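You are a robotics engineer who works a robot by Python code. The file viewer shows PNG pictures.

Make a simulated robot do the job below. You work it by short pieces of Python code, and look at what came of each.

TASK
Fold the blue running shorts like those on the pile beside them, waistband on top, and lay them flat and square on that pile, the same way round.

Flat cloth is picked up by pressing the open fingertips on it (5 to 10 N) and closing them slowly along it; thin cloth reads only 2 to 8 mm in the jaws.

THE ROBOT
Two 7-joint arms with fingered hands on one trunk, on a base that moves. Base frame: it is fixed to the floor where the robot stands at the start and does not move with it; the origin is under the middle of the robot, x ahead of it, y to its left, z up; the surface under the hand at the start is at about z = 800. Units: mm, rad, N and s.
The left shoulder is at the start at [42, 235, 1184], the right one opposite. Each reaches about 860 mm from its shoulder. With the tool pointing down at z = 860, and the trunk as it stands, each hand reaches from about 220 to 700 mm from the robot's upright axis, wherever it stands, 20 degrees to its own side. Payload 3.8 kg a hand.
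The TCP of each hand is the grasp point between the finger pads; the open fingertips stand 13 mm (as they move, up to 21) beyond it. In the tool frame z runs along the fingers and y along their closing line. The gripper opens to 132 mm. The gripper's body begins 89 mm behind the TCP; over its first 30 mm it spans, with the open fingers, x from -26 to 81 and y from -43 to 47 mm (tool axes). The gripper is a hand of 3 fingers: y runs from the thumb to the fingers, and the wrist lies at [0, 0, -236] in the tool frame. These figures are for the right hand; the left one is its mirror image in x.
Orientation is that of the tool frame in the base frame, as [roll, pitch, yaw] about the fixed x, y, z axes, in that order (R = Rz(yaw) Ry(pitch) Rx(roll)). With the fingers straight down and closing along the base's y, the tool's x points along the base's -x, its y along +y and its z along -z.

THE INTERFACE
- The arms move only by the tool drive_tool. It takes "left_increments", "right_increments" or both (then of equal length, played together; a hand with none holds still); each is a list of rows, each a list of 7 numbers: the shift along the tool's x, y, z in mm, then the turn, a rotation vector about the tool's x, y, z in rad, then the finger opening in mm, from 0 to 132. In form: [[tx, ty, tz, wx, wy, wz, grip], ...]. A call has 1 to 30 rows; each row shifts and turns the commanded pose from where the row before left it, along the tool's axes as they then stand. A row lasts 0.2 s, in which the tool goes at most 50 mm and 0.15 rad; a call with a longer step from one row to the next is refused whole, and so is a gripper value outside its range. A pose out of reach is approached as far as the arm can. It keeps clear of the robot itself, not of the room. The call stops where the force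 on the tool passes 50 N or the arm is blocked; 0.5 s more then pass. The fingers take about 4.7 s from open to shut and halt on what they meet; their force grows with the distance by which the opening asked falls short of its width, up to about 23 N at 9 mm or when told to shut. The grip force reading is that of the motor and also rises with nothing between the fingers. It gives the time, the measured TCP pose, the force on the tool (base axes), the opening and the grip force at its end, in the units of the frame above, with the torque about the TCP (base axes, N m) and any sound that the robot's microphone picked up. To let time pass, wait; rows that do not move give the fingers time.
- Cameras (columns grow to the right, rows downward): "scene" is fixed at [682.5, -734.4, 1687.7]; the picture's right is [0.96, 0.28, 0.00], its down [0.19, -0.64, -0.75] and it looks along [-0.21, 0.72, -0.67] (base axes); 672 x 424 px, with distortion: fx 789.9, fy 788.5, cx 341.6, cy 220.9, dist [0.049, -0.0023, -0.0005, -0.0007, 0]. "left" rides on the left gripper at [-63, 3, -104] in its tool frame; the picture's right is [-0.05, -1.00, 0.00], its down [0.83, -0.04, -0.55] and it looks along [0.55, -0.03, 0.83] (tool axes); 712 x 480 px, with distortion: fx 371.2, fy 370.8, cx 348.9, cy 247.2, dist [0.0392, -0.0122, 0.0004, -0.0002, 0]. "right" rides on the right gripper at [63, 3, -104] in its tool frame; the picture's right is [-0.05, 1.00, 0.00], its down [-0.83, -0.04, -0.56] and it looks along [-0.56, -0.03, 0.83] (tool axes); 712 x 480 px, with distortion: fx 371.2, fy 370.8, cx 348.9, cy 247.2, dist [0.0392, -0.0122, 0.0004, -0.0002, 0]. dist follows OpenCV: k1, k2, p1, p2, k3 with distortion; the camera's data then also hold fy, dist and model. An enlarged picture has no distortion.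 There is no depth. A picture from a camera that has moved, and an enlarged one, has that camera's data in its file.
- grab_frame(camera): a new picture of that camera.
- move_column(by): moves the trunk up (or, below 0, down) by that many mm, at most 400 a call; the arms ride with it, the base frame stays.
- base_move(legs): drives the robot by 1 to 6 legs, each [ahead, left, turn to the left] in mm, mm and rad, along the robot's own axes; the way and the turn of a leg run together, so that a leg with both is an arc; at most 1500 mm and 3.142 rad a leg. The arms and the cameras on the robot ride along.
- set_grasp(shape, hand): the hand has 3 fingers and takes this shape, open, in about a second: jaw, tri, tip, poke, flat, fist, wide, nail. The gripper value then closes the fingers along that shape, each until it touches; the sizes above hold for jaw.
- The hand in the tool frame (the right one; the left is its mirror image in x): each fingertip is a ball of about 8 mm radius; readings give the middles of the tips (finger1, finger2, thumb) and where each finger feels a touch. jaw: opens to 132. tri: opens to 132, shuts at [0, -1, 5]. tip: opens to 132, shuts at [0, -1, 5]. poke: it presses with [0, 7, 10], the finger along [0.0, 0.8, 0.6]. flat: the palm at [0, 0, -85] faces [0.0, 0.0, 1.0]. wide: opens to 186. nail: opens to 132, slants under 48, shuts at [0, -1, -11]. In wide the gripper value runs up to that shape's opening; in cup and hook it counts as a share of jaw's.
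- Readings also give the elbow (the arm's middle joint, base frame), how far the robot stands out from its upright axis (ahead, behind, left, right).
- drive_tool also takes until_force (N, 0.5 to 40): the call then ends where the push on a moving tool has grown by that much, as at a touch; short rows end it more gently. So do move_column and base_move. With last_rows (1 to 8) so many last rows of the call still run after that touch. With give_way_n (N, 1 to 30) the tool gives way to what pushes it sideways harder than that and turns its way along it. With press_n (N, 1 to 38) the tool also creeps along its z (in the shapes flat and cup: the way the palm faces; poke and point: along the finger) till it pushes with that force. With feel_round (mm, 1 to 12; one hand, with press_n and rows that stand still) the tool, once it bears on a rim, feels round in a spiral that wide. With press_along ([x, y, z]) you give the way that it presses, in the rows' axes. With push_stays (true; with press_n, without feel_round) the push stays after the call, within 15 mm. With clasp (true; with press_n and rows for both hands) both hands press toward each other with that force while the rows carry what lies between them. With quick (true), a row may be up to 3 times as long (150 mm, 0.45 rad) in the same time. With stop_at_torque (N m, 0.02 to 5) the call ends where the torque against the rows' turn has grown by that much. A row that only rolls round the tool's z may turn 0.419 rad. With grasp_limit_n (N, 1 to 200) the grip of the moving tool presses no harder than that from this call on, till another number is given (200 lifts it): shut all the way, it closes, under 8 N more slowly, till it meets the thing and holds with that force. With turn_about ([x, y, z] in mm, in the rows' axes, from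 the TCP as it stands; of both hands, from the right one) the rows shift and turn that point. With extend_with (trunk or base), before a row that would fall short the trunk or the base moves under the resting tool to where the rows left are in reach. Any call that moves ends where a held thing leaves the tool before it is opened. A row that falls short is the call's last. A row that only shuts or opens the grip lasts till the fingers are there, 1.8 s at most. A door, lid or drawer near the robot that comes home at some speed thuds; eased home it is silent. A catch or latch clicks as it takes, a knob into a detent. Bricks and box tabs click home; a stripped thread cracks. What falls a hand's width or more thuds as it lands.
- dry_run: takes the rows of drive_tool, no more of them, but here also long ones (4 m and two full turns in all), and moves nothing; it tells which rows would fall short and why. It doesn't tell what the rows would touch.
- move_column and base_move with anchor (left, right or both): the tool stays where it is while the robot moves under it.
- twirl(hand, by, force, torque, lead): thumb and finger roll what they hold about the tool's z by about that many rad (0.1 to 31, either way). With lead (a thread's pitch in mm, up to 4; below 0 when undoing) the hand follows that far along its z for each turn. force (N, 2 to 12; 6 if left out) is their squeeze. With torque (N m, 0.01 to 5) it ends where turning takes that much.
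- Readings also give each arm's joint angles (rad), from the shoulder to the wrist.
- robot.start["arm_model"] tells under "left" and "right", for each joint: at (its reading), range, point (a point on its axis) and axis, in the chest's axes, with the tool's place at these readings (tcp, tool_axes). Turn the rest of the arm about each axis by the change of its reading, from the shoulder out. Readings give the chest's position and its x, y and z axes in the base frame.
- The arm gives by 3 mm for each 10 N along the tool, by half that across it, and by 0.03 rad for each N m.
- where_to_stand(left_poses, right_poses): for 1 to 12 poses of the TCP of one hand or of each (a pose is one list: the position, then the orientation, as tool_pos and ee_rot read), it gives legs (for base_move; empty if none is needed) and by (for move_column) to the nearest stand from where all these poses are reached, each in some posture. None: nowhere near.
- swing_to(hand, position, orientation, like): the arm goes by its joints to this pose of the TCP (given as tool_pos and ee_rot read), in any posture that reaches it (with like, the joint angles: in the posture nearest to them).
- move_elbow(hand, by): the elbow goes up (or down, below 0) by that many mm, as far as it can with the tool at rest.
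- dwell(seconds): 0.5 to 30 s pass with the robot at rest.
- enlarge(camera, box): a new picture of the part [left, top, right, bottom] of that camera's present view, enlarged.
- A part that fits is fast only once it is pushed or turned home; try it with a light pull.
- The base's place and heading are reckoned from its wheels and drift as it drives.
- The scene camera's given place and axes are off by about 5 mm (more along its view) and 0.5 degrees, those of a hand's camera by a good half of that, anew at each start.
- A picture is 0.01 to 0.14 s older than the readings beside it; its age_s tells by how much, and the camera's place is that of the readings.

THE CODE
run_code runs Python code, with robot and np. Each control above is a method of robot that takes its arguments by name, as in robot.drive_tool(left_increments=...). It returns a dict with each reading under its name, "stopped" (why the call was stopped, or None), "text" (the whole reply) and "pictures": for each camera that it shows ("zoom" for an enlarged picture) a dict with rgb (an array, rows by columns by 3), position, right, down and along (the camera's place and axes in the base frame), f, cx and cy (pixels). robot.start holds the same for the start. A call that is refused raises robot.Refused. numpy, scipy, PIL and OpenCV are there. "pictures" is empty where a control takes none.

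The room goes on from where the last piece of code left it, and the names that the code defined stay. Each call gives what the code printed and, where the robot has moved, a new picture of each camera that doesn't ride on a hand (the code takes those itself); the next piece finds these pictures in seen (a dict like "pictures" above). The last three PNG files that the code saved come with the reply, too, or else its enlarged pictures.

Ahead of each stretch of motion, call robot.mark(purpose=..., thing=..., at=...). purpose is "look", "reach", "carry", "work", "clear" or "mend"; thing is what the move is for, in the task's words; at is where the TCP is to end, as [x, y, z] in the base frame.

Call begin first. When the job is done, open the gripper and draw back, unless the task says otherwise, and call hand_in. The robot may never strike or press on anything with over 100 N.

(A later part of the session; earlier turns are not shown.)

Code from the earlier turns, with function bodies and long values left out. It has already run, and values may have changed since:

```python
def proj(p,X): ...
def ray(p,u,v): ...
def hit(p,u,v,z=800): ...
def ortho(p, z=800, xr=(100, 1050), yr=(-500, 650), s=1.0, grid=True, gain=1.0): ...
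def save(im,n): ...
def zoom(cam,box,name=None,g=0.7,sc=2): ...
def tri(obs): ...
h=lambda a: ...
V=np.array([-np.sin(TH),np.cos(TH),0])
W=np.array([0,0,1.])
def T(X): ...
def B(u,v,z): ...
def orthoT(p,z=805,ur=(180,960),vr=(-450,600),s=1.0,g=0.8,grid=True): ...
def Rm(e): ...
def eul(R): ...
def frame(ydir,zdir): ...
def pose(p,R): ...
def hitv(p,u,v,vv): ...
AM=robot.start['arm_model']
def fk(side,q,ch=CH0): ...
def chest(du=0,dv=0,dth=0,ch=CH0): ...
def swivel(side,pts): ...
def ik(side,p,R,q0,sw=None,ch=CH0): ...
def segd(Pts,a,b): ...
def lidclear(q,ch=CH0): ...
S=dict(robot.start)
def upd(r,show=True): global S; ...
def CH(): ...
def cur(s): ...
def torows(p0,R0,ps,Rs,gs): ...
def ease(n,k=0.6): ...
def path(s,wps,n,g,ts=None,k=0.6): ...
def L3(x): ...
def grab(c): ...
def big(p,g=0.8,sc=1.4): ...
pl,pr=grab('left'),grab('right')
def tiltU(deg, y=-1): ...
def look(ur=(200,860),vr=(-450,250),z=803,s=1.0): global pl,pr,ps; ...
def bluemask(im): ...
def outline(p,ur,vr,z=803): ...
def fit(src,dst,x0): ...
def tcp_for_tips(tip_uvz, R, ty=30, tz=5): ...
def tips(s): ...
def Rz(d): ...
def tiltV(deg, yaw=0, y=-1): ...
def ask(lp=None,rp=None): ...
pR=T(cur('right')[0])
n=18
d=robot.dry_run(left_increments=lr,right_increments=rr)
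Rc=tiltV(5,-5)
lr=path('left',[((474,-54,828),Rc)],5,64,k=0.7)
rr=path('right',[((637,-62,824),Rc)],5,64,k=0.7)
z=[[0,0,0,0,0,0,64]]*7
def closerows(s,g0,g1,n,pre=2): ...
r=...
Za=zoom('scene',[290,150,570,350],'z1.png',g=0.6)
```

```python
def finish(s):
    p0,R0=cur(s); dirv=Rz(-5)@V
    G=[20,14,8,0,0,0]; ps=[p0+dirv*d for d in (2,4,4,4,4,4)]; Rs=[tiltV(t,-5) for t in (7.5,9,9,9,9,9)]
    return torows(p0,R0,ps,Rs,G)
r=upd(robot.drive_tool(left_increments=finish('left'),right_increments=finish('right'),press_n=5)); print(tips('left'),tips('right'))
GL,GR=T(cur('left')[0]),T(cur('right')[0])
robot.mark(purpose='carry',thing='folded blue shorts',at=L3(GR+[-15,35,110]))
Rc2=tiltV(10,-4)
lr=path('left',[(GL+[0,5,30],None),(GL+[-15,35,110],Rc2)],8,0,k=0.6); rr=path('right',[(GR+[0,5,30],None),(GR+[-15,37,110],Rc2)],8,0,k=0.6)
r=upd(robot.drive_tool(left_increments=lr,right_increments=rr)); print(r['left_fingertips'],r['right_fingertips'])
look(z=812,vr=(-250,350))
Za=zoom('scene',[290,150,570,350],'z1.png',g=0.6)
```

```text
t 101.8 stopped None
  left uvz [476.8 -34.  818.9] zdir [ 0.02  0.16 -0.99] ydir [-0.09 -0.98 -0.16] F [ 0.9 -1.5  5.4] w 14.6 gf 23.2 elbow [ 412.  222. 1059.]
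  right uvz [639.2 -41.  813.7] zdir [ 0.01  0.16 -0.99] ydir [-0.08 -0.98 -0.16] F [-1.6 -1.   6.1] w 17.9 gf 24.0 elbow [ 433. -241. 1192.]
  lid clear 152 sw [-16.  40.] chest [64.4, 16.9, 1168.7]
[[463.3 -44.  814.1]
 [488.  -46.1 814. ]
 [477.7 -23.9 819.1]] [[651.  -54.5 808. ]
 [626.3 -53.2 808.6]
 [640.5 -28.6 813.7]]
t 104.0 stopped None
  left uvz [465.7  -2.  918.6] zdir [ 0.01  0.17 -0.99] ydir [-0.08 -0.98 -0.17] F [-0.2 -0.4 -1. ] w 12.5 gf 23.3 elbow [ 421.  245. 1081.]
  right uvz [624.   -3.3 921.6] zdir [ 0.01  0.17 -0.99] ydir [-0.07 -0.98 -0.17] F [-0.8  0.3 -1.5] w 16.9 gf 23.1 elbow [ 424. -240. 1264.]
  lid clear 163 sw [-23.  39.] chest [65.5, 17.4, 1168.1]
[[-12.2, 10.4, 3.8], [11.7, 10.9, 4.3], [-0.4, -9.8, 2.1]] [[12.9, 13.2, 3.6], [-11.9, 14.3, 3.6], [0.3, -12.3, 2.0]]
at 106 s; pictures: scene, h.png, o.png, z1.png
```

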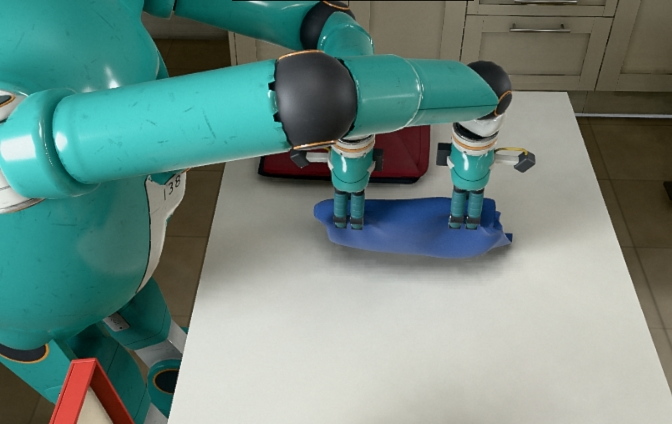

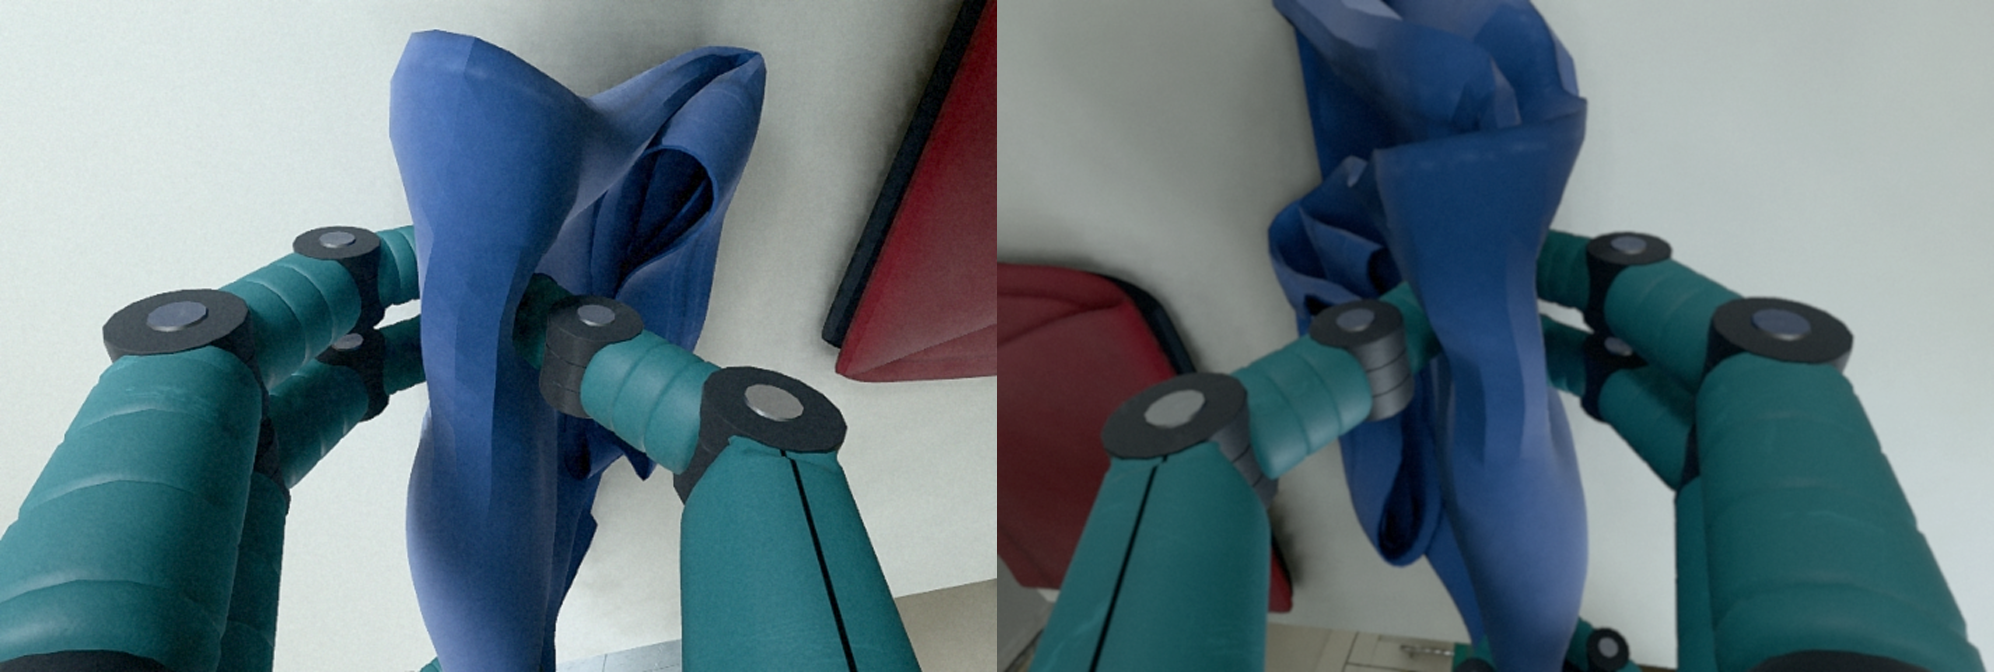

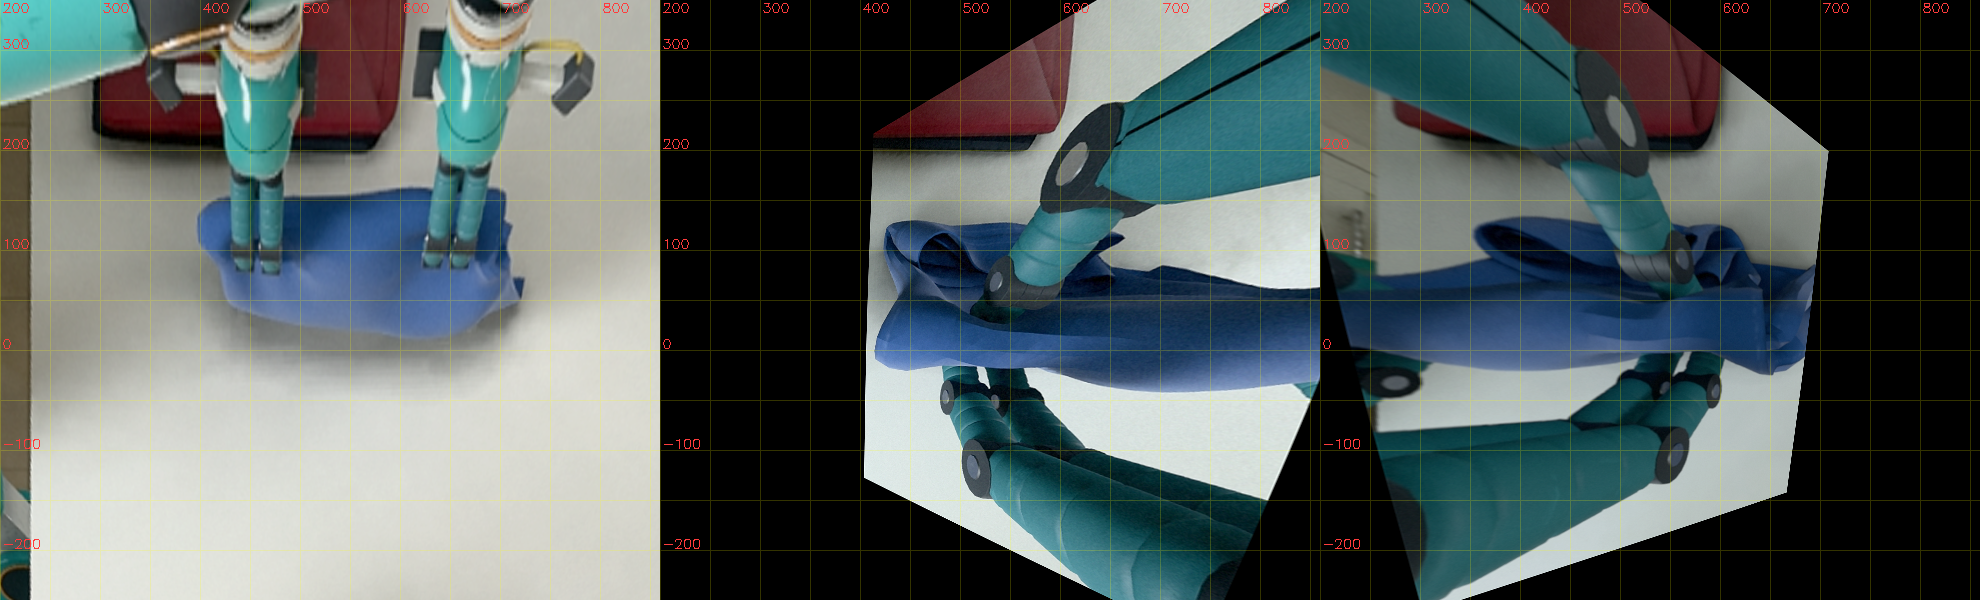

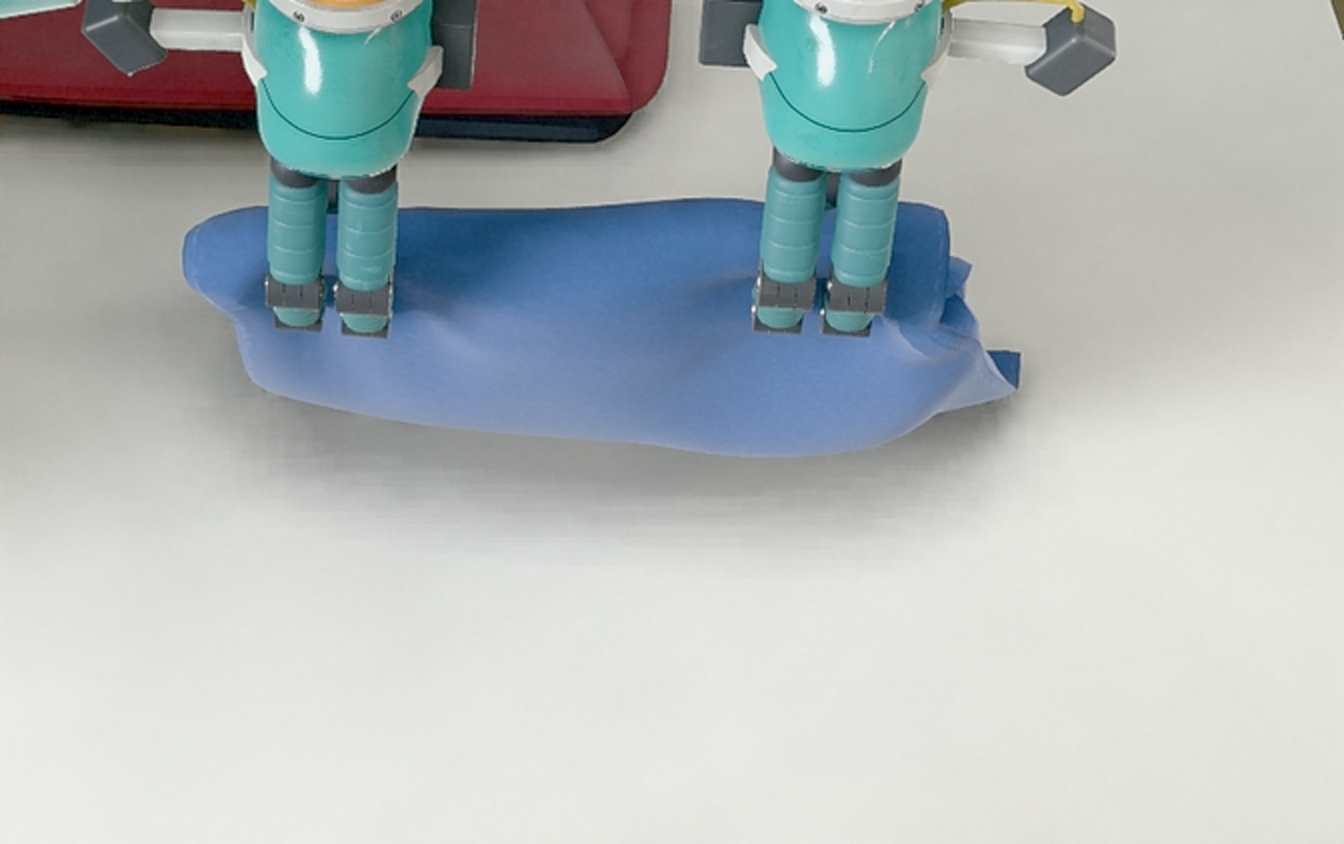

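```python
print(S['left_joint angles'],S['right_joint angles']); print(r['text'])
def segseg(a,b,c,d):
    t=np.linspace(0,1,25)[:,None]; return segd(a+t*(b-a),c,d)
def armgap(qL,qR,ch):
    aL,RL_,pL_,_=fk('left',qL,ch); aR,RR_,pR_,_=fk('right',qR,ch)
    sl=[(pL_[1],pL_[3],55),(pL_[3],pL_[5],45),(pL_[5],aL-89*RL_[:,2],48)]; sr=[(pR_[1],pR_[3],55),(pR_[3],pR_[5],45),(pR_[5],aR-89*RR_[:,2],48)]
    return round(min(segseg(a,b,c,d)-r1-r2 for a,b,r1 in sl for c,d,r2 in sr))
qL=np.array(S['left_joint angles']);qR=np.array(S['right_joint angles']);ch=CH()
print('gap now',armgap(qL,qR,ch))
def shifted(ch,du,dv,dth=0):
    c,Rc_=ch; base=B(*T([S['robot x, y, heading'][0],S['robot x, y, heading'][1],0])); Z=Rz(np.degrees(dth))
    return (base+Z@(c-base)+B(du,dv,0),Z@Rc_)
for name,c,pl_,t in [('top',ch,(420,60,1110),10),('top',ch,(420,60,1110),20),('over',shifted(ch,-70,350),(358,490,1110),15),('mid',shifted(ch,-70,350),(358,360,980),15),('end',shifted(ch,-70,350),(358,240,850),20)]:
    for swl in (-20,0,20):
        R=tiltV(t,0)
        a,e1=ik('left',B(*pl_),R,qL,np.radians(swl),c); out=[]
        for swr in (0,20,40):
            b,e2=ik('right',B(pl_[0]+162,pl_[1],pl_[2]),R,qR,np.radians(swr),c); out.append((swr,round(e2),armgap(a,b,c),b[5].round(2)))
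        print(name,t,swl,round(e1),a.round(2),out)
```

```text
[1.426, 0.377, -0.997, 1.717, -1.885, 2.011, 3.007] [2.032, 0.525, -1.96, 1.19, -0.895, 1.004, -0.681]
time_s: 104.0
left_tool_pos: [450.3, 118.6, 918.6]
left_ee_rot: [-2.97, 0.005, 0.185]
left_contact_force: [-0.1, -0.4, -1.0]
left_torque: [0.07, -0.03, -0.04]
left_width: 12.5
left_finger_force: 23.3
left_shape: jaw
left_fingertips: [[-12.2, 10.4, 3.8], [11.7, 10.9, 4.3], [-0.4, -9.8, 2.1]]
left_joint angles: [1.426, 0.377, -0.997, 1.717, -1.885, 2.011, 3.007]
left_elbow: [343.0, 345.9, 1080.9]
left hand out of reach, approached as far as the arm can: row 8 (row 8: joint 6, 7 at its end (1 is at the shoulder); short by 10.0 mm and 0.0 rad)
right_tool_pos: [603.6, 158.3, 921.6]
right_ee_rot: [-2.969, 0.002, 0.189]
right_contact_force: [-0.9, 0.1, -1.5]
right_torque: [0.01, -0.14, -0.04]
right_width: 16.9
right_finger_force: 23.1
right_shape: jaw
right_fingertips: [[12.9, 13.2, 3.6], [-11.9, 14.3, 3.6], [0.3, -12.3, 2.0]]
right_joint angles: [2.032, 0.525, -1.96, 1.19, -0.895, 1.004, -0.681]
right_elbow: [472.1, -122.1, 1264.1]
left joints allow a turn about the tool's z of: [5.934, 0.0]
right joints allow a turn about the tool's z of: [4.014, -2.443]
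trunk travel left (down, up): [-463.0, 18.0]
robot x, y, heading: [68.4, 16.9, 0.251]
stands out: [640.0, 280.0, 320.0, 320.0]
chest position: [65.5, 17.4, 1168.1]
chest axes: [[0.9461, 0.2485, -0.2075], [-0.2541, 0.9672, 0.0], [0.2007, 0.0527, 0.9782]]
gap now 27
top 10 -20 23 [ 2.07  0.84 -1.25  1.86 -1.11  1.79  3.  ] [(0, 0, 32, np.float64(1.65)), (20, 0, 27, np.float64(1.47)), (40, 0, 19, np.float64(1.32))]
top 10 0 14 [ 2.21  0.86 -1.42  1.88 -1.05  1.67  3.  ] [(0, 0, 37, np.float64(1.65)), (20, 0, 32, np.float64(1.47)), (40, 0, 23, np.float64(1.32))]
top 10 20 5 [ 2.33  0.86 -1.56  1.9  -0.99  1.57  3.  ] [(0, 0, 41, np.float64(1.65)), (20, 0, 36, np.float64(1.47)), (40, 0, 27, np.float64(1.32))]
top 20 -20 26 [ 2.13  0.72 -1.34  1.77 -1.11  1.89  3.  ] [(0, 0, 30, np.float64(1.48)), (20, 0, 24, np.float64(1.28)), (40, 0, 16, np.float64(1.13))]
top 20 0 16 [ 2.26  0.74 -1.49  1.8  -1.04  1.78  3.  ] [(0, 0, 35, np.float64(1.48)), (20, 0, 29, np.float64(1.28)), (40, 0, 20, np.float64(1.13))]
top 20 20 8 [ 2.37  0.73 -1.62  1.82 -0.99  1.69  3.  ] [(0, 0, 40, np.float64(1.48)), (20, 0, 34, np.float64(1.28)), (40, 0, 24, np.float64(1.13))]
over 15 -20 17 [ 1.87  0.96 -1.05  1.97 -1.21  2.01  3.  ] [(0, 0, 33, np.float64(1.58)), (20, 0, 30, np.float64(1.44)), (40, 0, 23, np.float64(1.34))]
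over 15 0 8 [ 2.03  1.01 -1.26  1.99 -1.15  1.87  3.  ] [(0, 0, 35, np.float64(1.58)), (20, 0, 31, np.float64(1.44)), (40, 0, 24, np.float64(1.34))]
over 15 20 0 [ 2.2   1.03 -1.47  2.01 -1.1   1.74  2.99] [(0, 0, 37, np.float64(1.58)), (20, 0, 33, np.float64(1.44)), (40, 0, 26, np.float64(1.34))]
mid 15 -20 42 [ 1.63  0.45 -1.07  1.7  -1.59  2.01  3.  ] [(0, 0, 13, np.float64(1.38)), (20, 0, 12, np.float64(1.15)), (40, 0, 8, np.float64(0.95))]
mid 15 0 26 [ 2.11  0.56 -1.65  1.74 -1.17  1.49  3.  ] [(0, 0, 21, np.float64(1.38)), (20, 0, 19, np.float64(1.15)), (40, 0, 14, np.float64(0.95))]
mid 15 20 15 [ 2.28  0.53 -1.83  1.77 -1.05  1.32  3.  ] [(0, 0, 30, np.float64(1.38)), (20, 0, 27, np.float64(1.15)), (40, 0, 22, np.float64(0.95))]
end 20 -20 10 [ 1.47 -0.1  -1.13  1.16 -2.07  2.01  3.  ] [(0, 0, 15, np.float64(1.16)), (20, 0, 22, np.float64(0.91)), (40, 0, 27, np.float64(0.69))]
end 20 0 19 [ 1.65 -0.07 -1.35  1.08 -1.76  1.84  3.  ] [(0, 0, 4, np.float64(1.16)), (20, 0, 12, np.float64(0.91)), (40, 0, 18, np.float64(0.69))]
end 20 20 16 [ 1.96 -0.05 -1.76  1.11 -1.26  1.5   3.  ] [(0, 0, 6, np.float64(1.16)), (20, 0, 13, np.float64(0.91)), (40, 0, 19, np.float64(0.69))]
at 106 s; pictures: none, as the robot has not moved
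```

```python
import copy
AM['left']['range'][6]=[-4,4]
print('now/top')
for pl_,t,yw in [((466,-2,919),10,-4),((440,40,1010),10,-3),((420,70,1110),10,-2),((430,100,1110),15,-2)]:
    o=[]
    for swl in (-20,0,20,40):
        a,e1=ik('left',B(*pl_),tiltV(t,yw),qL,np.radians(swl),ch); b,e2=ik('right',B(pl_[0]+162,pl_[1],pl_[2]),tiltV(t,yw),qR,np.radians(35),ch)
        o.append((swl,round(e1),float(a[6].round(2)),float(a[5].round(2)),round(e2),armgap(a,b,ch),int(fk('left',a,ch)[2][3][2])))
    print(pl_,o)
for du,dv,dth in [(-70,250,0.3),(-70,200,0.45),(-50,200,0.45),(-70,170,0.6),(-90,230,0.5),(-60,120,0.7)]:
    c=shifted(ch,du,dv,dth); print('base',du,dv,dth)
    for pl_,t in [((358,480,1110),15),((358,360,980),15),((358,240,850),20)]:
        o=[]
        for swl in (0,20,40):
            a,e1=ik('left',B(*pl_),tiltV(t,0),qL,np.radians(swl),c); b,e2=ik('right',B(pl_[0]+162,pl_[1],pl_[2]),tiltV(t,0),qR,np.radians(30),c)
            o.append((swl,round(e1),float(a[6].round(2)),float(a[3].round(2)),round(e2),float(b[3].round(2)),armgap(a,b,c)))
        print('   ',pl_,o)
AM['left']['range'][6]=[-3.002,3.002]
p=grab('scene'); print('cabinet foot',T(hit(p,620,118,0)),T(hit(p,200,42,0)),T(hit(p,236,110,0)))
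```

```text
now/top
(466, -2, 919) [(-20, 0, 3.03, 1.98, 0, 28, 1089), (0, 0, 3.08, 1.7, 0, 28, 1165), (20, 0, 3.07, 1.42, 0, 28, 1241), (40, 0, 2.99, 1.15, 0, 28, 1307)]
(440, 40, 1010) [(-20, 2, 3.17, 2.01, 0, 34, 1162), (0, 0, 3.16, 1.82, 0, 33, 1215), (20, 0, 3.1, 1.53, 0, 33, 1298), (40, 0, 2.98, 1.25, 0, 33, 1370)]
(420, 70, 1110) [(-20, 4, 3.21, 2.01, 0, 35, 1251), (0, 0, 3.19, 1.95, 0, 32, 1271), (20, 0, 3.06, 1.67, 0, 32, 1349), (40, 0, 2.89, 1.41, 0, 32, 1419)]
(430, 100, 1110) [(-20, 5, 3.14, 2.01, 0, 33, 1269), (0, 0, 3.13, 2.01, 0, 30, 1275), (20, 0, 3.02, 1.75, 0, 29, 1347), (40, 0, 2.86, 1.49, 0, 29, 1417)]
base -70 250 0.3
    (358, 480, 1110) [(0, 0, 2.71, 1.85, 0, 0.92, 49), (20, 0, 2.63, 1.85, 0, 0.92, 49), (40, 0, 2.49, 1.85, 0, 0.92, 49)]
    (358, 360, 980) [(0, 0, 2.96, 1.8, 0, 1.53, 58), (20, 0, 2.94, 1.81, 0, 1.53, 58), (40, 0, 2.85, 1.81, 0, 1.53, 58)]
    (358, 240, 850) [(0, 0, 3.0, 1.36, 0, 1.75, 58), (20, 0, 3.01, 1.36, 0, 1.75, 58), (40, 0, 2.96, 1.36, 0, 1.75, 58)]
base -70 200 0.45
    (358, 480, 1110) [(0, 0, 2.48, 1.72, 0, 0.91, 55), (20, 0, 2.42, 1.73, 0, 0.91, 55), (40, 0, 2.3, 1.73, 0, 0.91, 55)]
    (358, 360, 980) [(0, 0, 2.78, 1.75, 0, 1.56, 63), (20, 0, 2.76, 1.75, 0, 1.56, 63), (40, 0, 2.69, 1.75, 0, 1.56, 63)]
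    (358, 240, 850) [(0, 0, 2.88, 1.39, 0, 1.83, 64), (20, 0, 2.9, 1.39, 0, 1.83, 64), (40, 0, 2.87, 1.39, 0, 1.83, 64)]
base -50 200 0.45
    (358, 480, 1110) [(0, 0, 2.53, 1.81, 0, 1.02, 59), (20, 0, 2.46, 1.81, 0, 1.02, 59), (40, 0, 2.34, 1.81, 0, 1.02, 59)]
    (358, 360, 980) [(0, 0, 2.84, 1.84, 0, 1.64, 66), (20, 0, 2.82, 1.84, 0, 1.64, 66), (40, 0, 2.74, 1.84, 0, 1.64, 66)]
    (358, 240, 850) [(0, 0, 2.95, 1.48, 0, 1.9, 66), (20, 0, 2.98, 1.48, 0, 1.9, 66), (40, 0, 2.94, 1.48, 0, 1.9, 66)]
base -70 170 0.6
    (358, 480, 1110) [(0, 0, 2.28, 1.57, 0, 1.01, 60), (20, 0, 2.25, 1.57, 0, 1.01, 60), (40, 0, 2.15, 1.57, 0, 1.01, 60)]
    (358, 360, 980) [(0, 0, 2.61, 1.65, 0, 1.64, 66), (20, 0, 2.6, 1.65, 0, 1.64, 66), (40, 0, 2.54, 1.65, 0, 1.64, 66)]
    (358, 240, 850) [(0, 0, 2.75, 1.34, 0, 1.92, 66), (20, 0, 2.78, 1.34, 0, 1.92, 66), (40, 0, 2.75, 1.34, 0, 1.92, 66)]
base -90 230 0.5
    (358, 480, 1110) [(0, 0, 2.45, 1.57, 0, 1.06, 55), (20, 0, 2.4, 1.58, 0, 1.06, 55), (40, 0, 2.3, 1.58, 0, 1.06, 55)]
    (358, 360, 980) [(0, 0, 2.71, 1.57, 0, 1.62, 62), (20, 0, 2.7, 1.57, 0, 1.62, 62), (40, 0, 2.63, 1.57, 0, 1.62, 62)]
    (358, 240, 850) [(0, 0, 2.76, 1.14, 0, 1.84, 61), (20, 0, 2.78, 1.14, 0, 1.84, 61), (40, 0, 2.74, 1.14, 0, 1.84, 61)]
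base -60 120 0.7
    (358, 480, 1110) [(0, 0, 2.1, 1.47, 0, 0.94, 62), (20, 0, 2.07, 1.47, 0, 0.94, 62), (40, 0, 1.99, 1.47, 0, 0.94, 62)]
    (358, 360, 980) [(0, 0, 2.46, 1.63, 0, 1.63, 66), (20, 0, 2.46, 1.63, 0, 1.63, 66), (40, 0, 2.41, 1.63, 0, 1.63, 66)]
    (358, 240, 850) [(0, 0, 2.67, 1.42, 0, 1.95, 66), (20, 0, 2.71, 1.42, 0, 1.95, 66), (40, 0, 2.69, 1.42, 0, 1.95, 66)]
cabinet foot [1448.20139337 1607.61888057    0.        ] [-209.80529775 2141.7568338     0.        ] [   6.97149596 1629.49850074    0.        ]
at 107 s; pictures: none, as the robot has not moved
```

```python
D0=GR-GL; Lsep=np.hypot(D0[0],D0[1])-1; A0=np.degrees(np.arctan2(D0[1],D0[0])); print(Lsep,A0)
DZ=-5.5  # the right arm reads this much lower than the left on the same table
def pair(pl_,ang,tilt,hyaw=None):
    # pl_: left TCP; ang: direction of the line from left to right hand (deg from u)
    pr_=np.array(pl_,float)+[Lsep*np.cos(np.radians(ang)),Lsep*np.sin(np.radians(ang)),DZ]
    R=tiltV(tilt,ang-2 if hyaw is None else hyaw)
    return (np.array(pl_,float),R),(pr_,R)
def pairrows(wps,n,g,ts=None,k=0.6):
    P_=[pair(*w) for w in wps]
    if ts is None:
        Q=np.array([T(cur('left')[0])]+[p[0][0] for p in P_]); d=np.linalg.norm(np.diff(Q,axis=0),axis=1); ts=np.cumsum(d)/d.sum()
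    return path('left',[p[0] for p in P_],n,g,ts=ts,k=k),path('right',[p[1] for p in P_],n,g,ts=ts,k=k)
robot.mark(purpose='carry',thing='folded blue shorts',at=L3((600,30,1110)))
lr,rr=pairrows([((458,35,1005),-9,8),((445,70,1115),-16,8)],12,0)
d=robot.dry_run(left_increments=lr,right_increments=rr); print(d['text'])
if 'every row' in d['text']:
    r=upd(robot.drive_tool(left_increments=lr,right_increments=rr)); print(S['left_joint angles'],[l for l in r['text'].split('\n') if 'reach' in l])
    look(z=812,vr=(-250,350))
    Za=zoom('scene',[270,0,600,260],'z1.png',g=0.6)
```

```text
161.55685159352709 -2.4941304811942593
every row is in reach
left fingertips at the last pose, as now bent (base frame): [[399.0, 173.0, 1109.0], [423.0, 172.0, 1109.0], [412.0, 193.0, 1114.0]]
right fingertips at the last pose, as now bent (base frame): [[584.0, 166.0, 1104.0], [560.0, 166.0, 1103.0], [574.0, 191.0, 1108.0]]
t 109.9 stopped None
  left uvz [ 445.    70.  1114.1] zdir [ 0.04  0.13 -0.99] ydir [-0.3  -0.94 -0.14] F [ 0.1 -0.4 -1.4] w 12.5 gf 23.1 elbow [ 391.  333. 1321.]
  right uvz [ 599.5   24.8 1108.9] zdir [ 0.04  0.13 -0.99] ydir [-0.3  -0.94 -0.14] F [-0.7  0.3 -1.8] w 16.6 gf 22.9 elbow [ 382. -221. 1365.]
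  lid clear 176 sw [12. 42.] chest [66.5, 17.7, 1167.4]
[2.096, 0.88, -1.272, 1.901, -1.169, 1.747, 2.765] []
at 112 s; pictures: scene, h.png, o.png, z1.png
```

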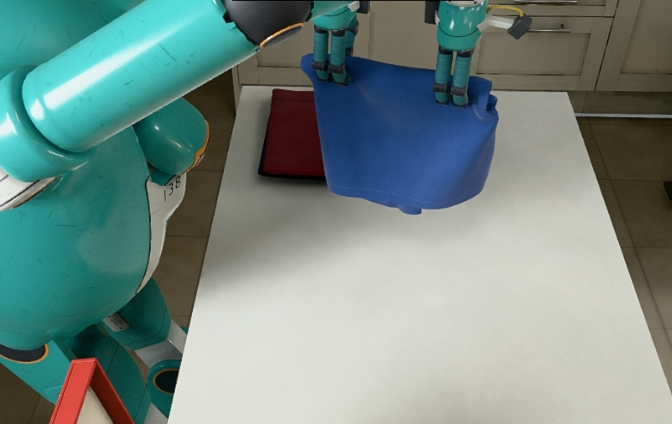

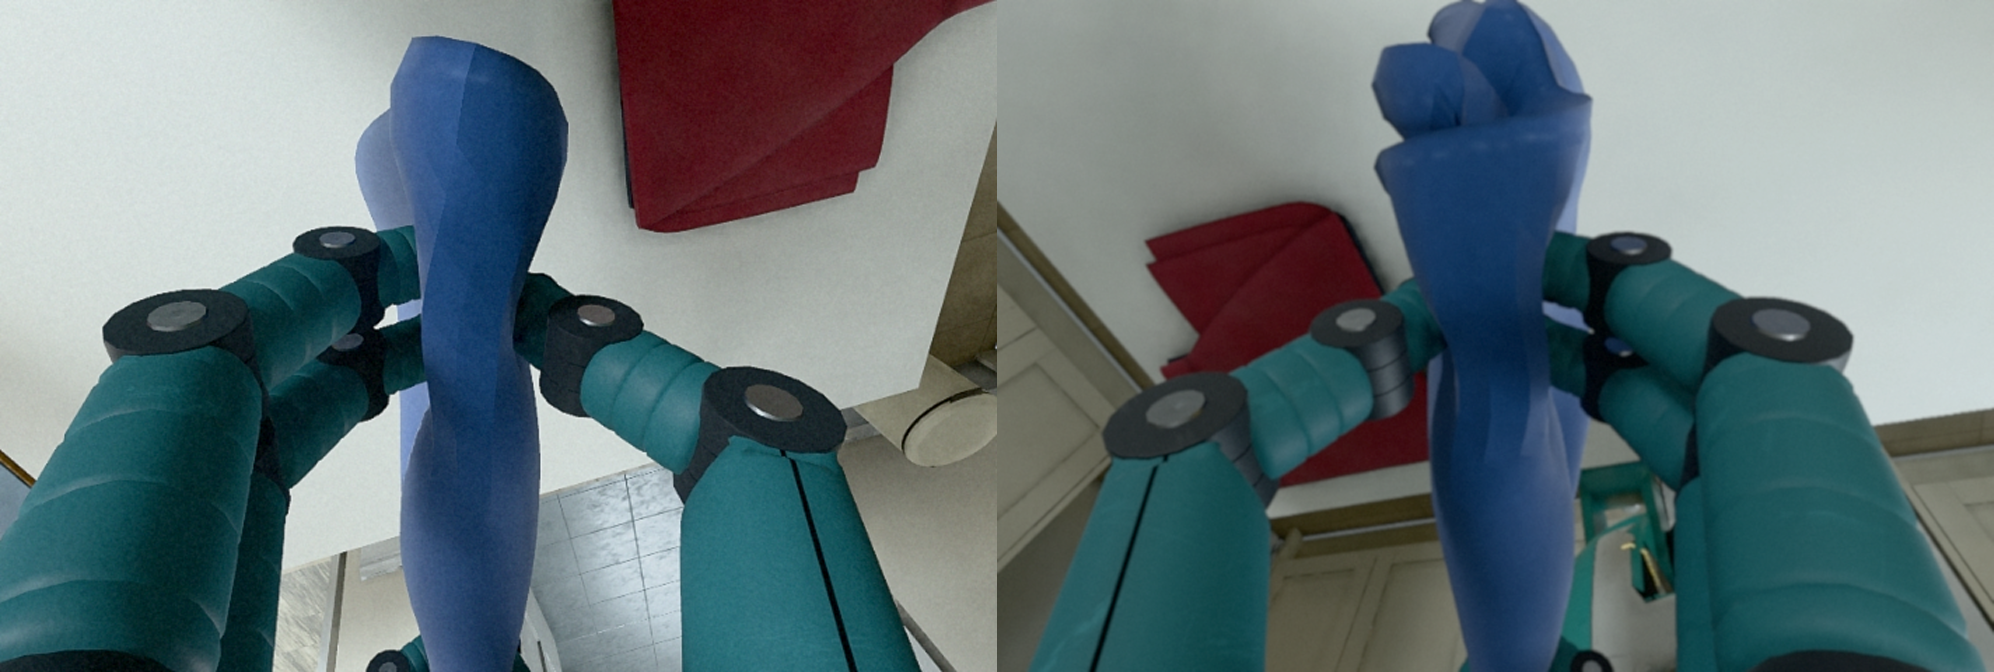

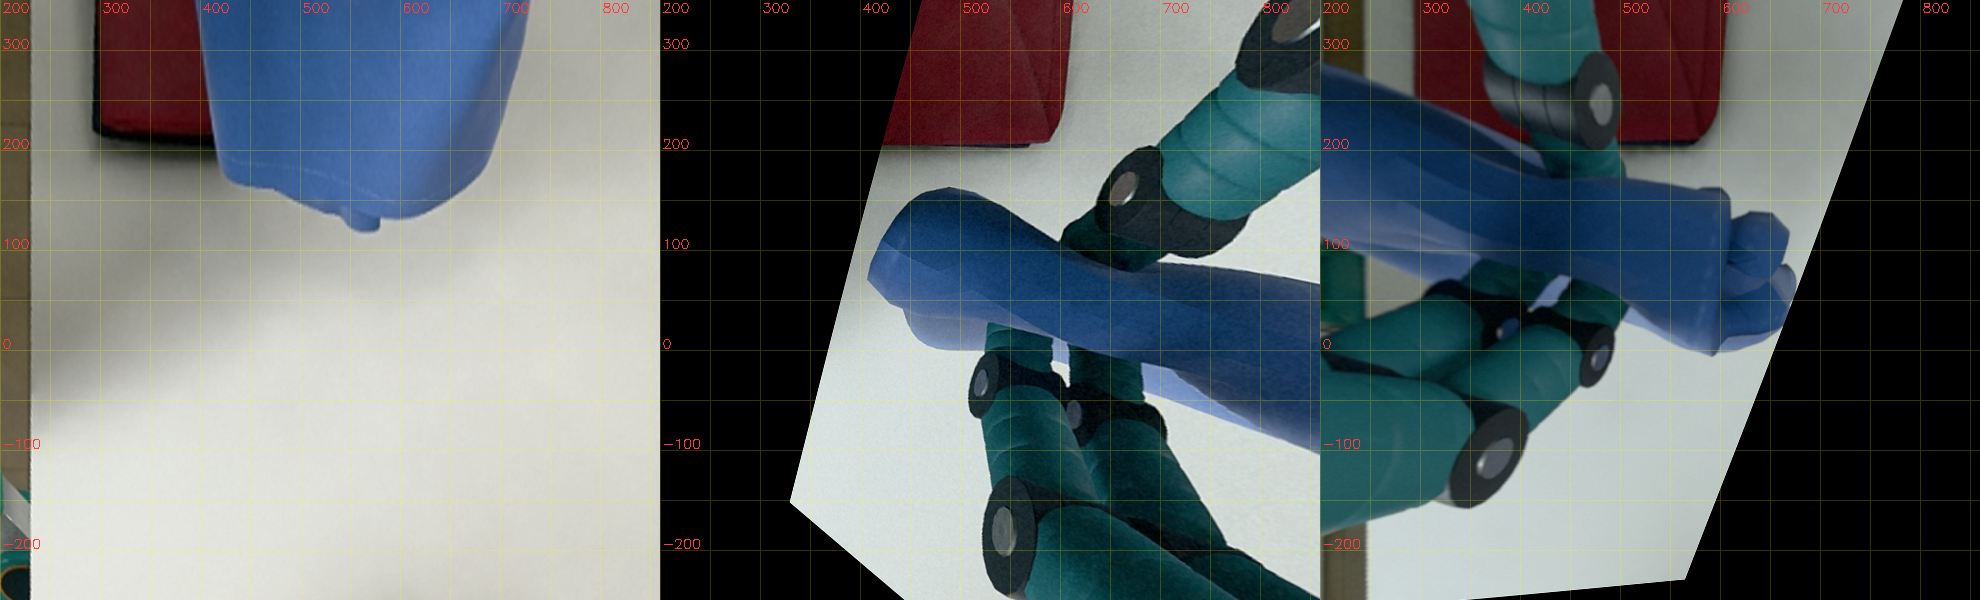

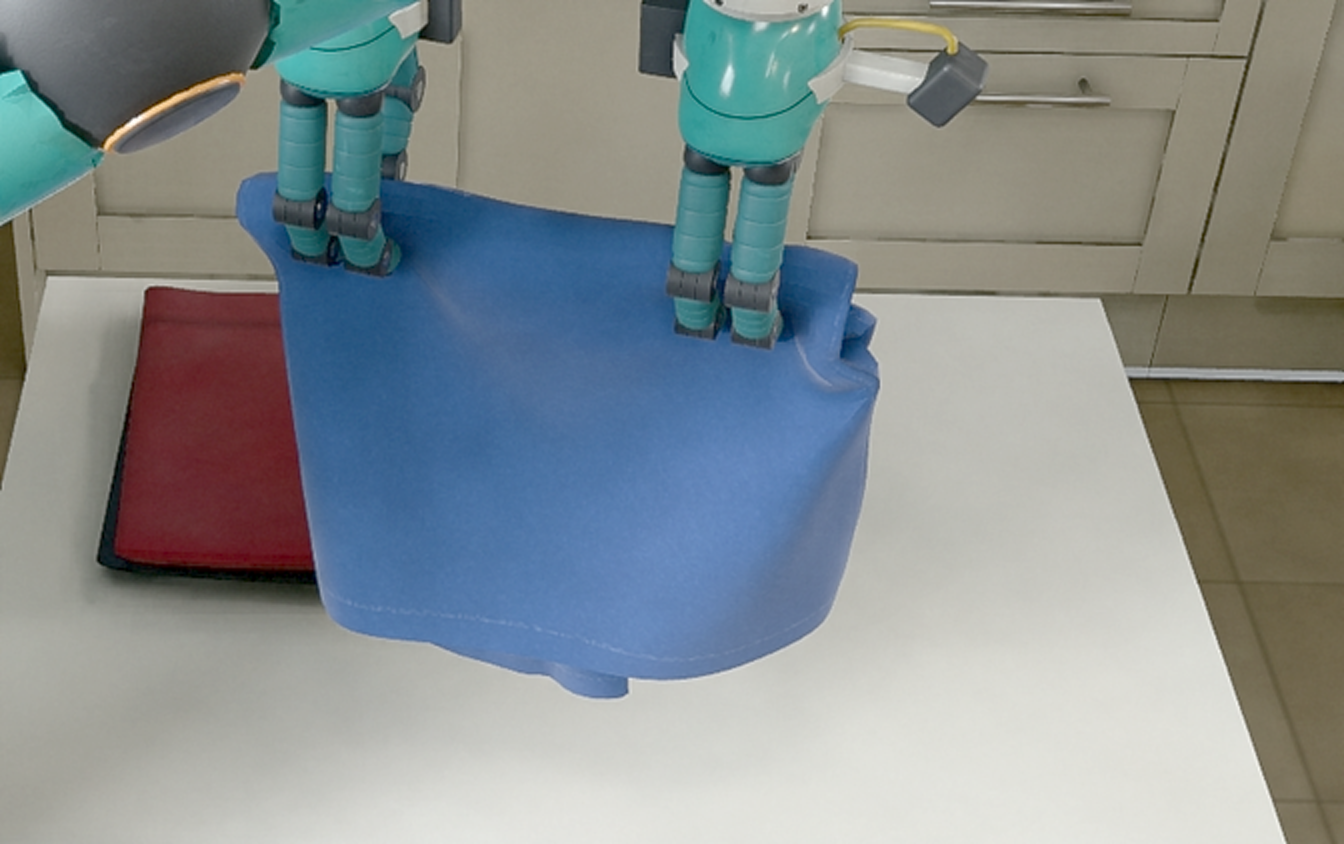

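```python
def onplane(p,u,v,off=0):
    a=cur('left')[0];b=cur('right')[0]; d=b-a; d[2]=0; n=np.cross(W,d/np.linalg.norm(d)); r_=ray(p,u,v)
    t=((a+off*n-p['position'])@n)/(r_@n); return T(p['position']+t*r_).round()
for n_,q in [('hem near',(328,615)),('hem mid',(640,678)),('hem far',(828,622)),('waist',(600,696)),('crease near',(245,185)),('crease far',(855,265))]:
    print(n_,[onplane(Za,h(q[0]),h(q[1]),o).tolist() for o in (-30,0,25)])
robot.mark(purpose='carry',thing='folded blue shorts (to the pile)',at=L3((445,490,1109)))
r=upd(robot.base_move(legs=[[-19,186,0.6]])); print(r['robot x, y, heading'],S['left_joint angles'])
look(z=825,vr=(0,650),ur=(150,810))
Za=zoom('scene',[200,0,500,200],'z1.png',g=0.6)
```

```text
hem near [[427.0, 44.0, 922.0], [426.0, 76.0, 896.0], [424.0, 102.0, 874.0]]
hem mid [[571.0, 2.0, 922.0], [574.0, 32.0, 896.0], [577.0, 57.0, 874.0]]
hem far [[647.0, -20.0, 975.0], [653.0, 9.0, 951.0], [658.0, 34.0, 931.0]]
waist [[554.0, 7.0, 906.0], [556.0, 37.0, 880.0], [559.0, 63.0, 858.0]]
crease near [[395.0, 53.0, 1143.0], [392.0, 85.0, 1125.0], [390.0, 112.0, 1109.0]]
crease far [[637.0, -17.0, 1153.0], [643.0, 12.0, 1134.0], [647.0, 37.0, 1119.0]]
t 114.3 stopped None
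  left uvz [ 263.4  444.9 1114.4] zdir [-0.04  0.13 -0.99] ydir [ 0.29 -0.95 -0.14] F [ 0.2 -0.1 -1.4] w 12.5 gf 22.8 elbow [  68.  630. 1321.]
  right uvz [ 416.4  496.  1108.2] zdir [-0.04  0.14 -0.99] ydir [ 0.29 -0.95 -0.14] F [-0.5 -0.4 -1.8] w 16.4 gf 23.0 elbow [ 380.  169. 1364.]
  lid clear 383 sw [12. 42.] chest [-49.5, 165.1, 1167.3]
[-50.4, 164.4, 0.866] [2.094, 0.88, -1.271, 1.899, -1.169, 1.749, 2.763]
at 116 s; pictures: scene, h.png, o.png, z1.png
```

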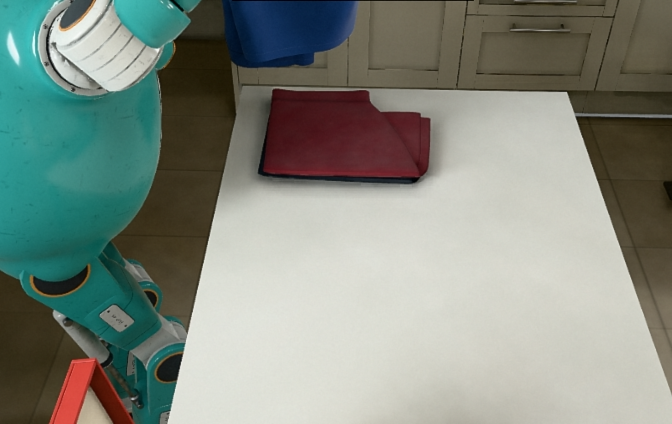

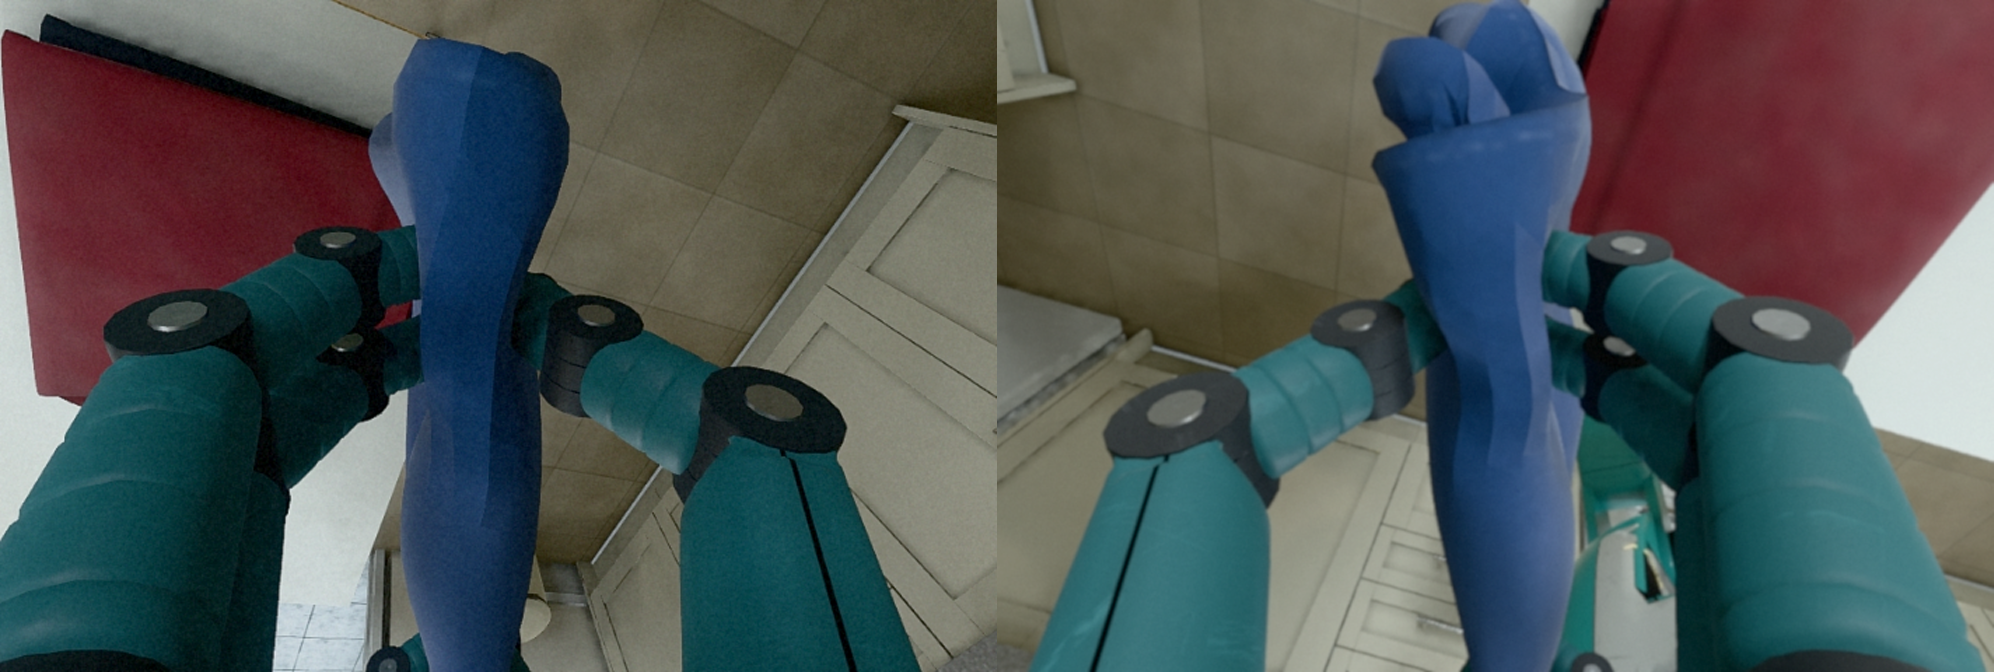

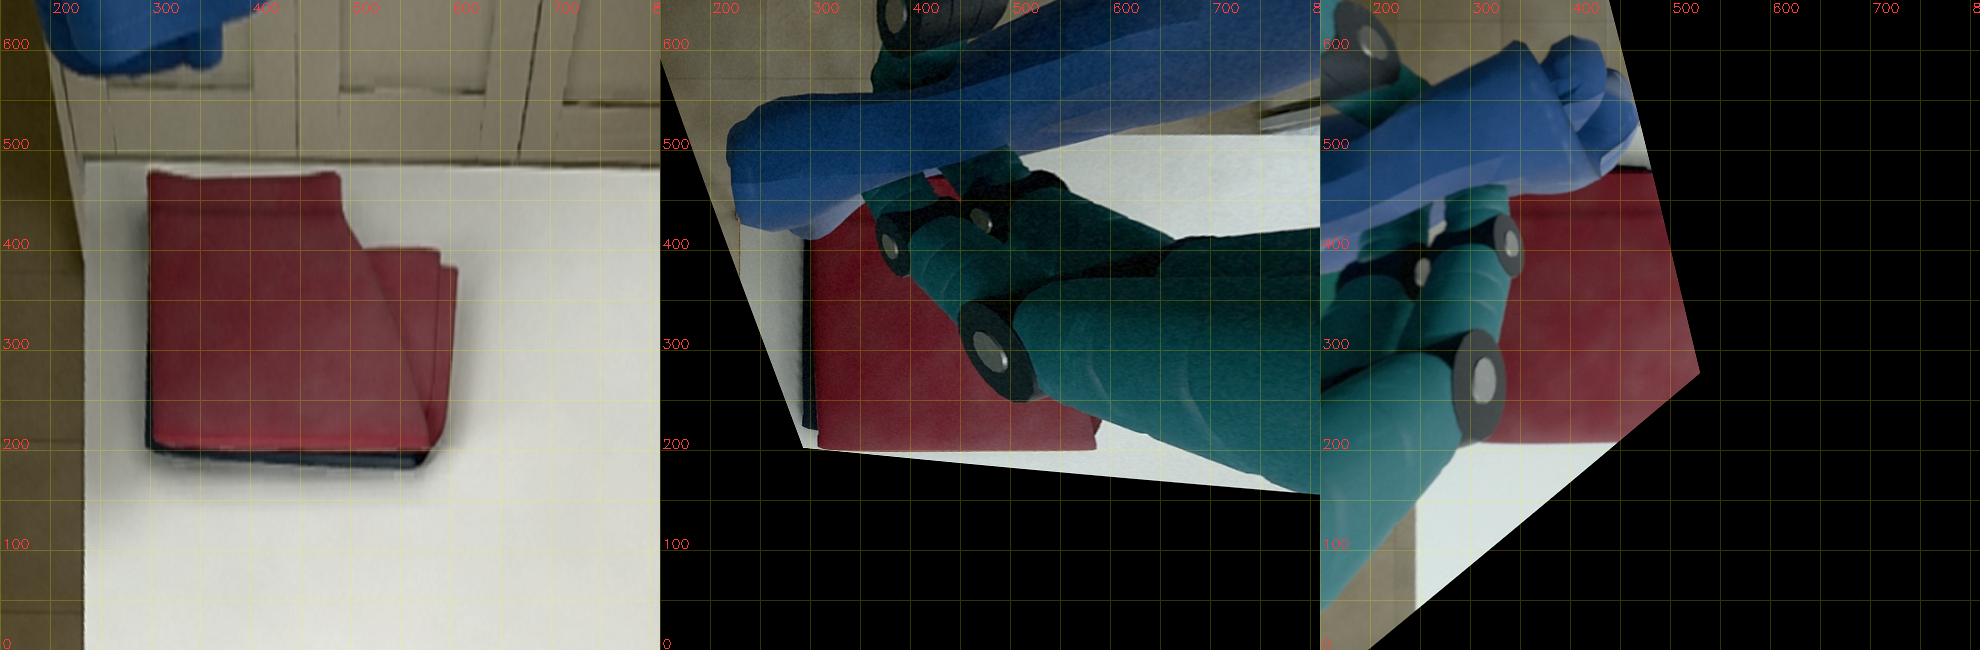

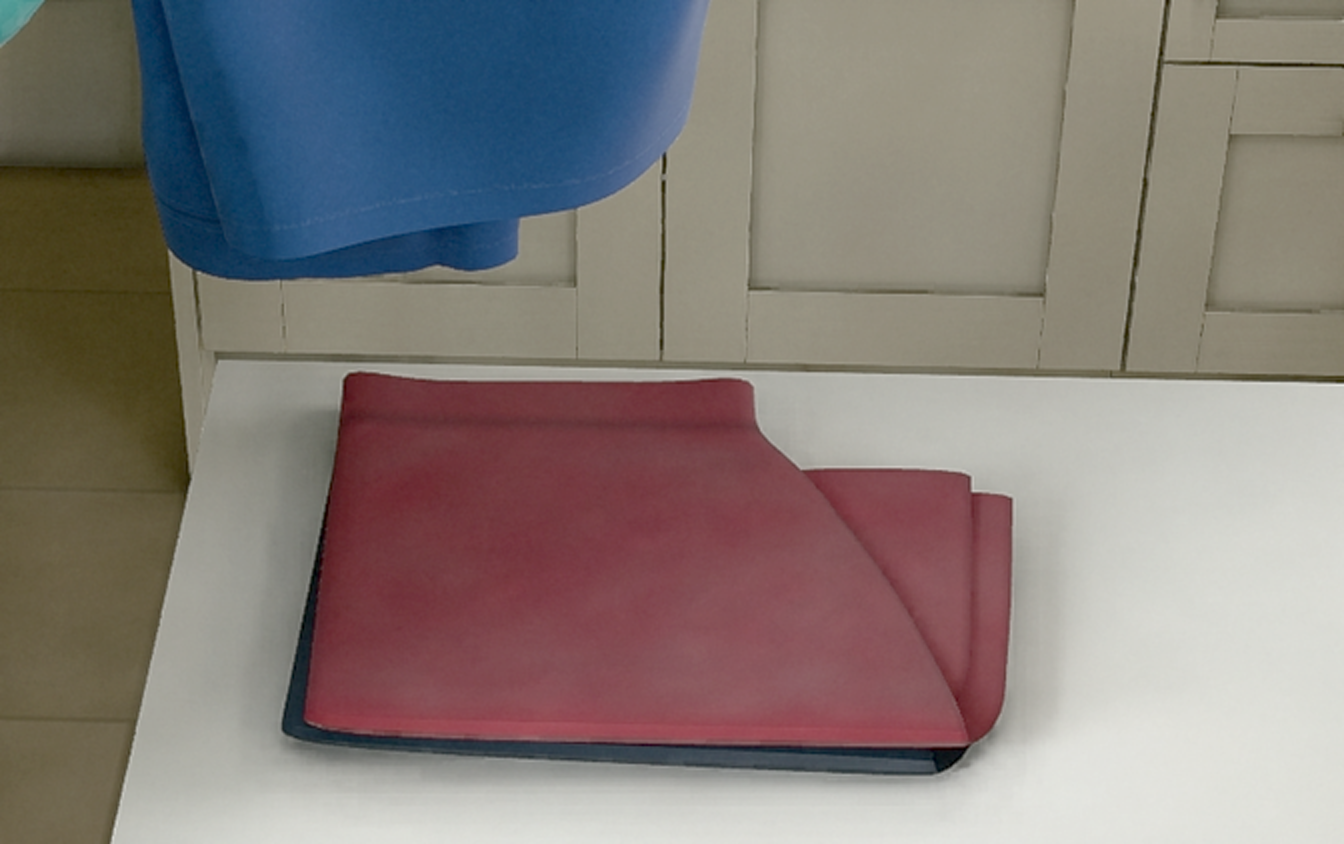

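```python
for n_,q in [('hem near',(232,245)),('hem mid',(560,212)),('hem far',(690,125)),('waist near',(175,255)),('waist far',(517,260))]:
    print(n_,[onplane(Za,h(q[0]),h(q[1]),o).tolist() for o in (-30,0,25)])
print('pile corners',T(tri([(pl,3/1.4,32/1.4),(Za,h(305),h(722))])[0]),T(tri([(pl,38/1.4,393/1.4),(Za,h(968),h(745))])[0]))
robot.mark(purpose='carry',thing='folded blue shorts (lay them on the pile)',at=L3((530,257,845)))
lr,rr=pairrows([((335,505,1112),8,15),((366,528,1092),2,20),((368,470,1035),2,20),((368,385,965),2,20)],20,0,ts=[0.25,0.47,0.72,1],k=0.5)
d=robot.dry_run(left_increments=lr,right_increments=rr); print(d['text'])
if 'every row' in d['text']:
    r=upd(robot.drive_tool(left_increments=lr,right_increments=rr)); print(S['left_joint angles'],[l for l in r['text'].split('\n') if 'reach' in l])
    look(z=830,vr=(0,650),ur=(150,810))
    Za=zoom('scene',[200,0,500,200],'z1.png',g=0.6)
```

```text
hem near [[259.0, 412.0, 932.0], [255.0, 442.0, 915.0], [251.0, 467.0, 900.0]]
hem mid [[402.0, 460.0, 923.0], [400.0, 491.0, 906.0], [399.0, 517.0, 891.0]]
hem far [[460.0, 479.0, 957.0], [460.0, 511.0, 940.0], [460.0, 537.0, 926.0]]
waist near [[235.0, 404.0, 931.0], [230.0, 434.0, 914.0], [225.0, 459.0, 899.0]]
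waist far [[382.0, 453.0, 902.0], [380.0, 484.0, 884.0], [379.0, 510.0, 869.0]]
pile corners [306.75439284 204.78396537 829.3       ] [581.04540872 201.47963421 826.        ]
every row is in reach
left fingertips at the last pose, as now bent (base frame): [[247.0, 455.0, 958.0], [270.0, 461.0, 958.0], [254.0, 477.0, 967.0]]
right fingertips at the last pose, as now bent (base frame): [[425.0, 507.0, 952.0], [402.0, 500.0, 951.0], [408.0, 525.0, 961.0]]
t 120.6 stopped None
  left uvz [368.2 384.1 965.2] zdir [-0.    0.34 -0.94] ydir [ 0.   -0.94 -0.34] F [ 0.4 -0.2 -0.7] w 12.2 gf 23.1 elbow [ 182.  530. 1249.]
  right uvz [529.9 390.7 959.9] zdir [-0.    0.34 -0.94] ydir [ 0.   -0.94 -0.34] F [-1.1 -0.7 -1.9] w 16.4 gf 23.8 elbow [ 457.   52. 1315.]
  lid clear 382 sw [18. 41.] chest [-49.1, 164.7, 1167.5]
[1.997, 0.372, -1.518, 1.581, -1.541, 1.634, 2.569] []
at 121 s; pictures: scene, h.png, o.png, z1.png
```

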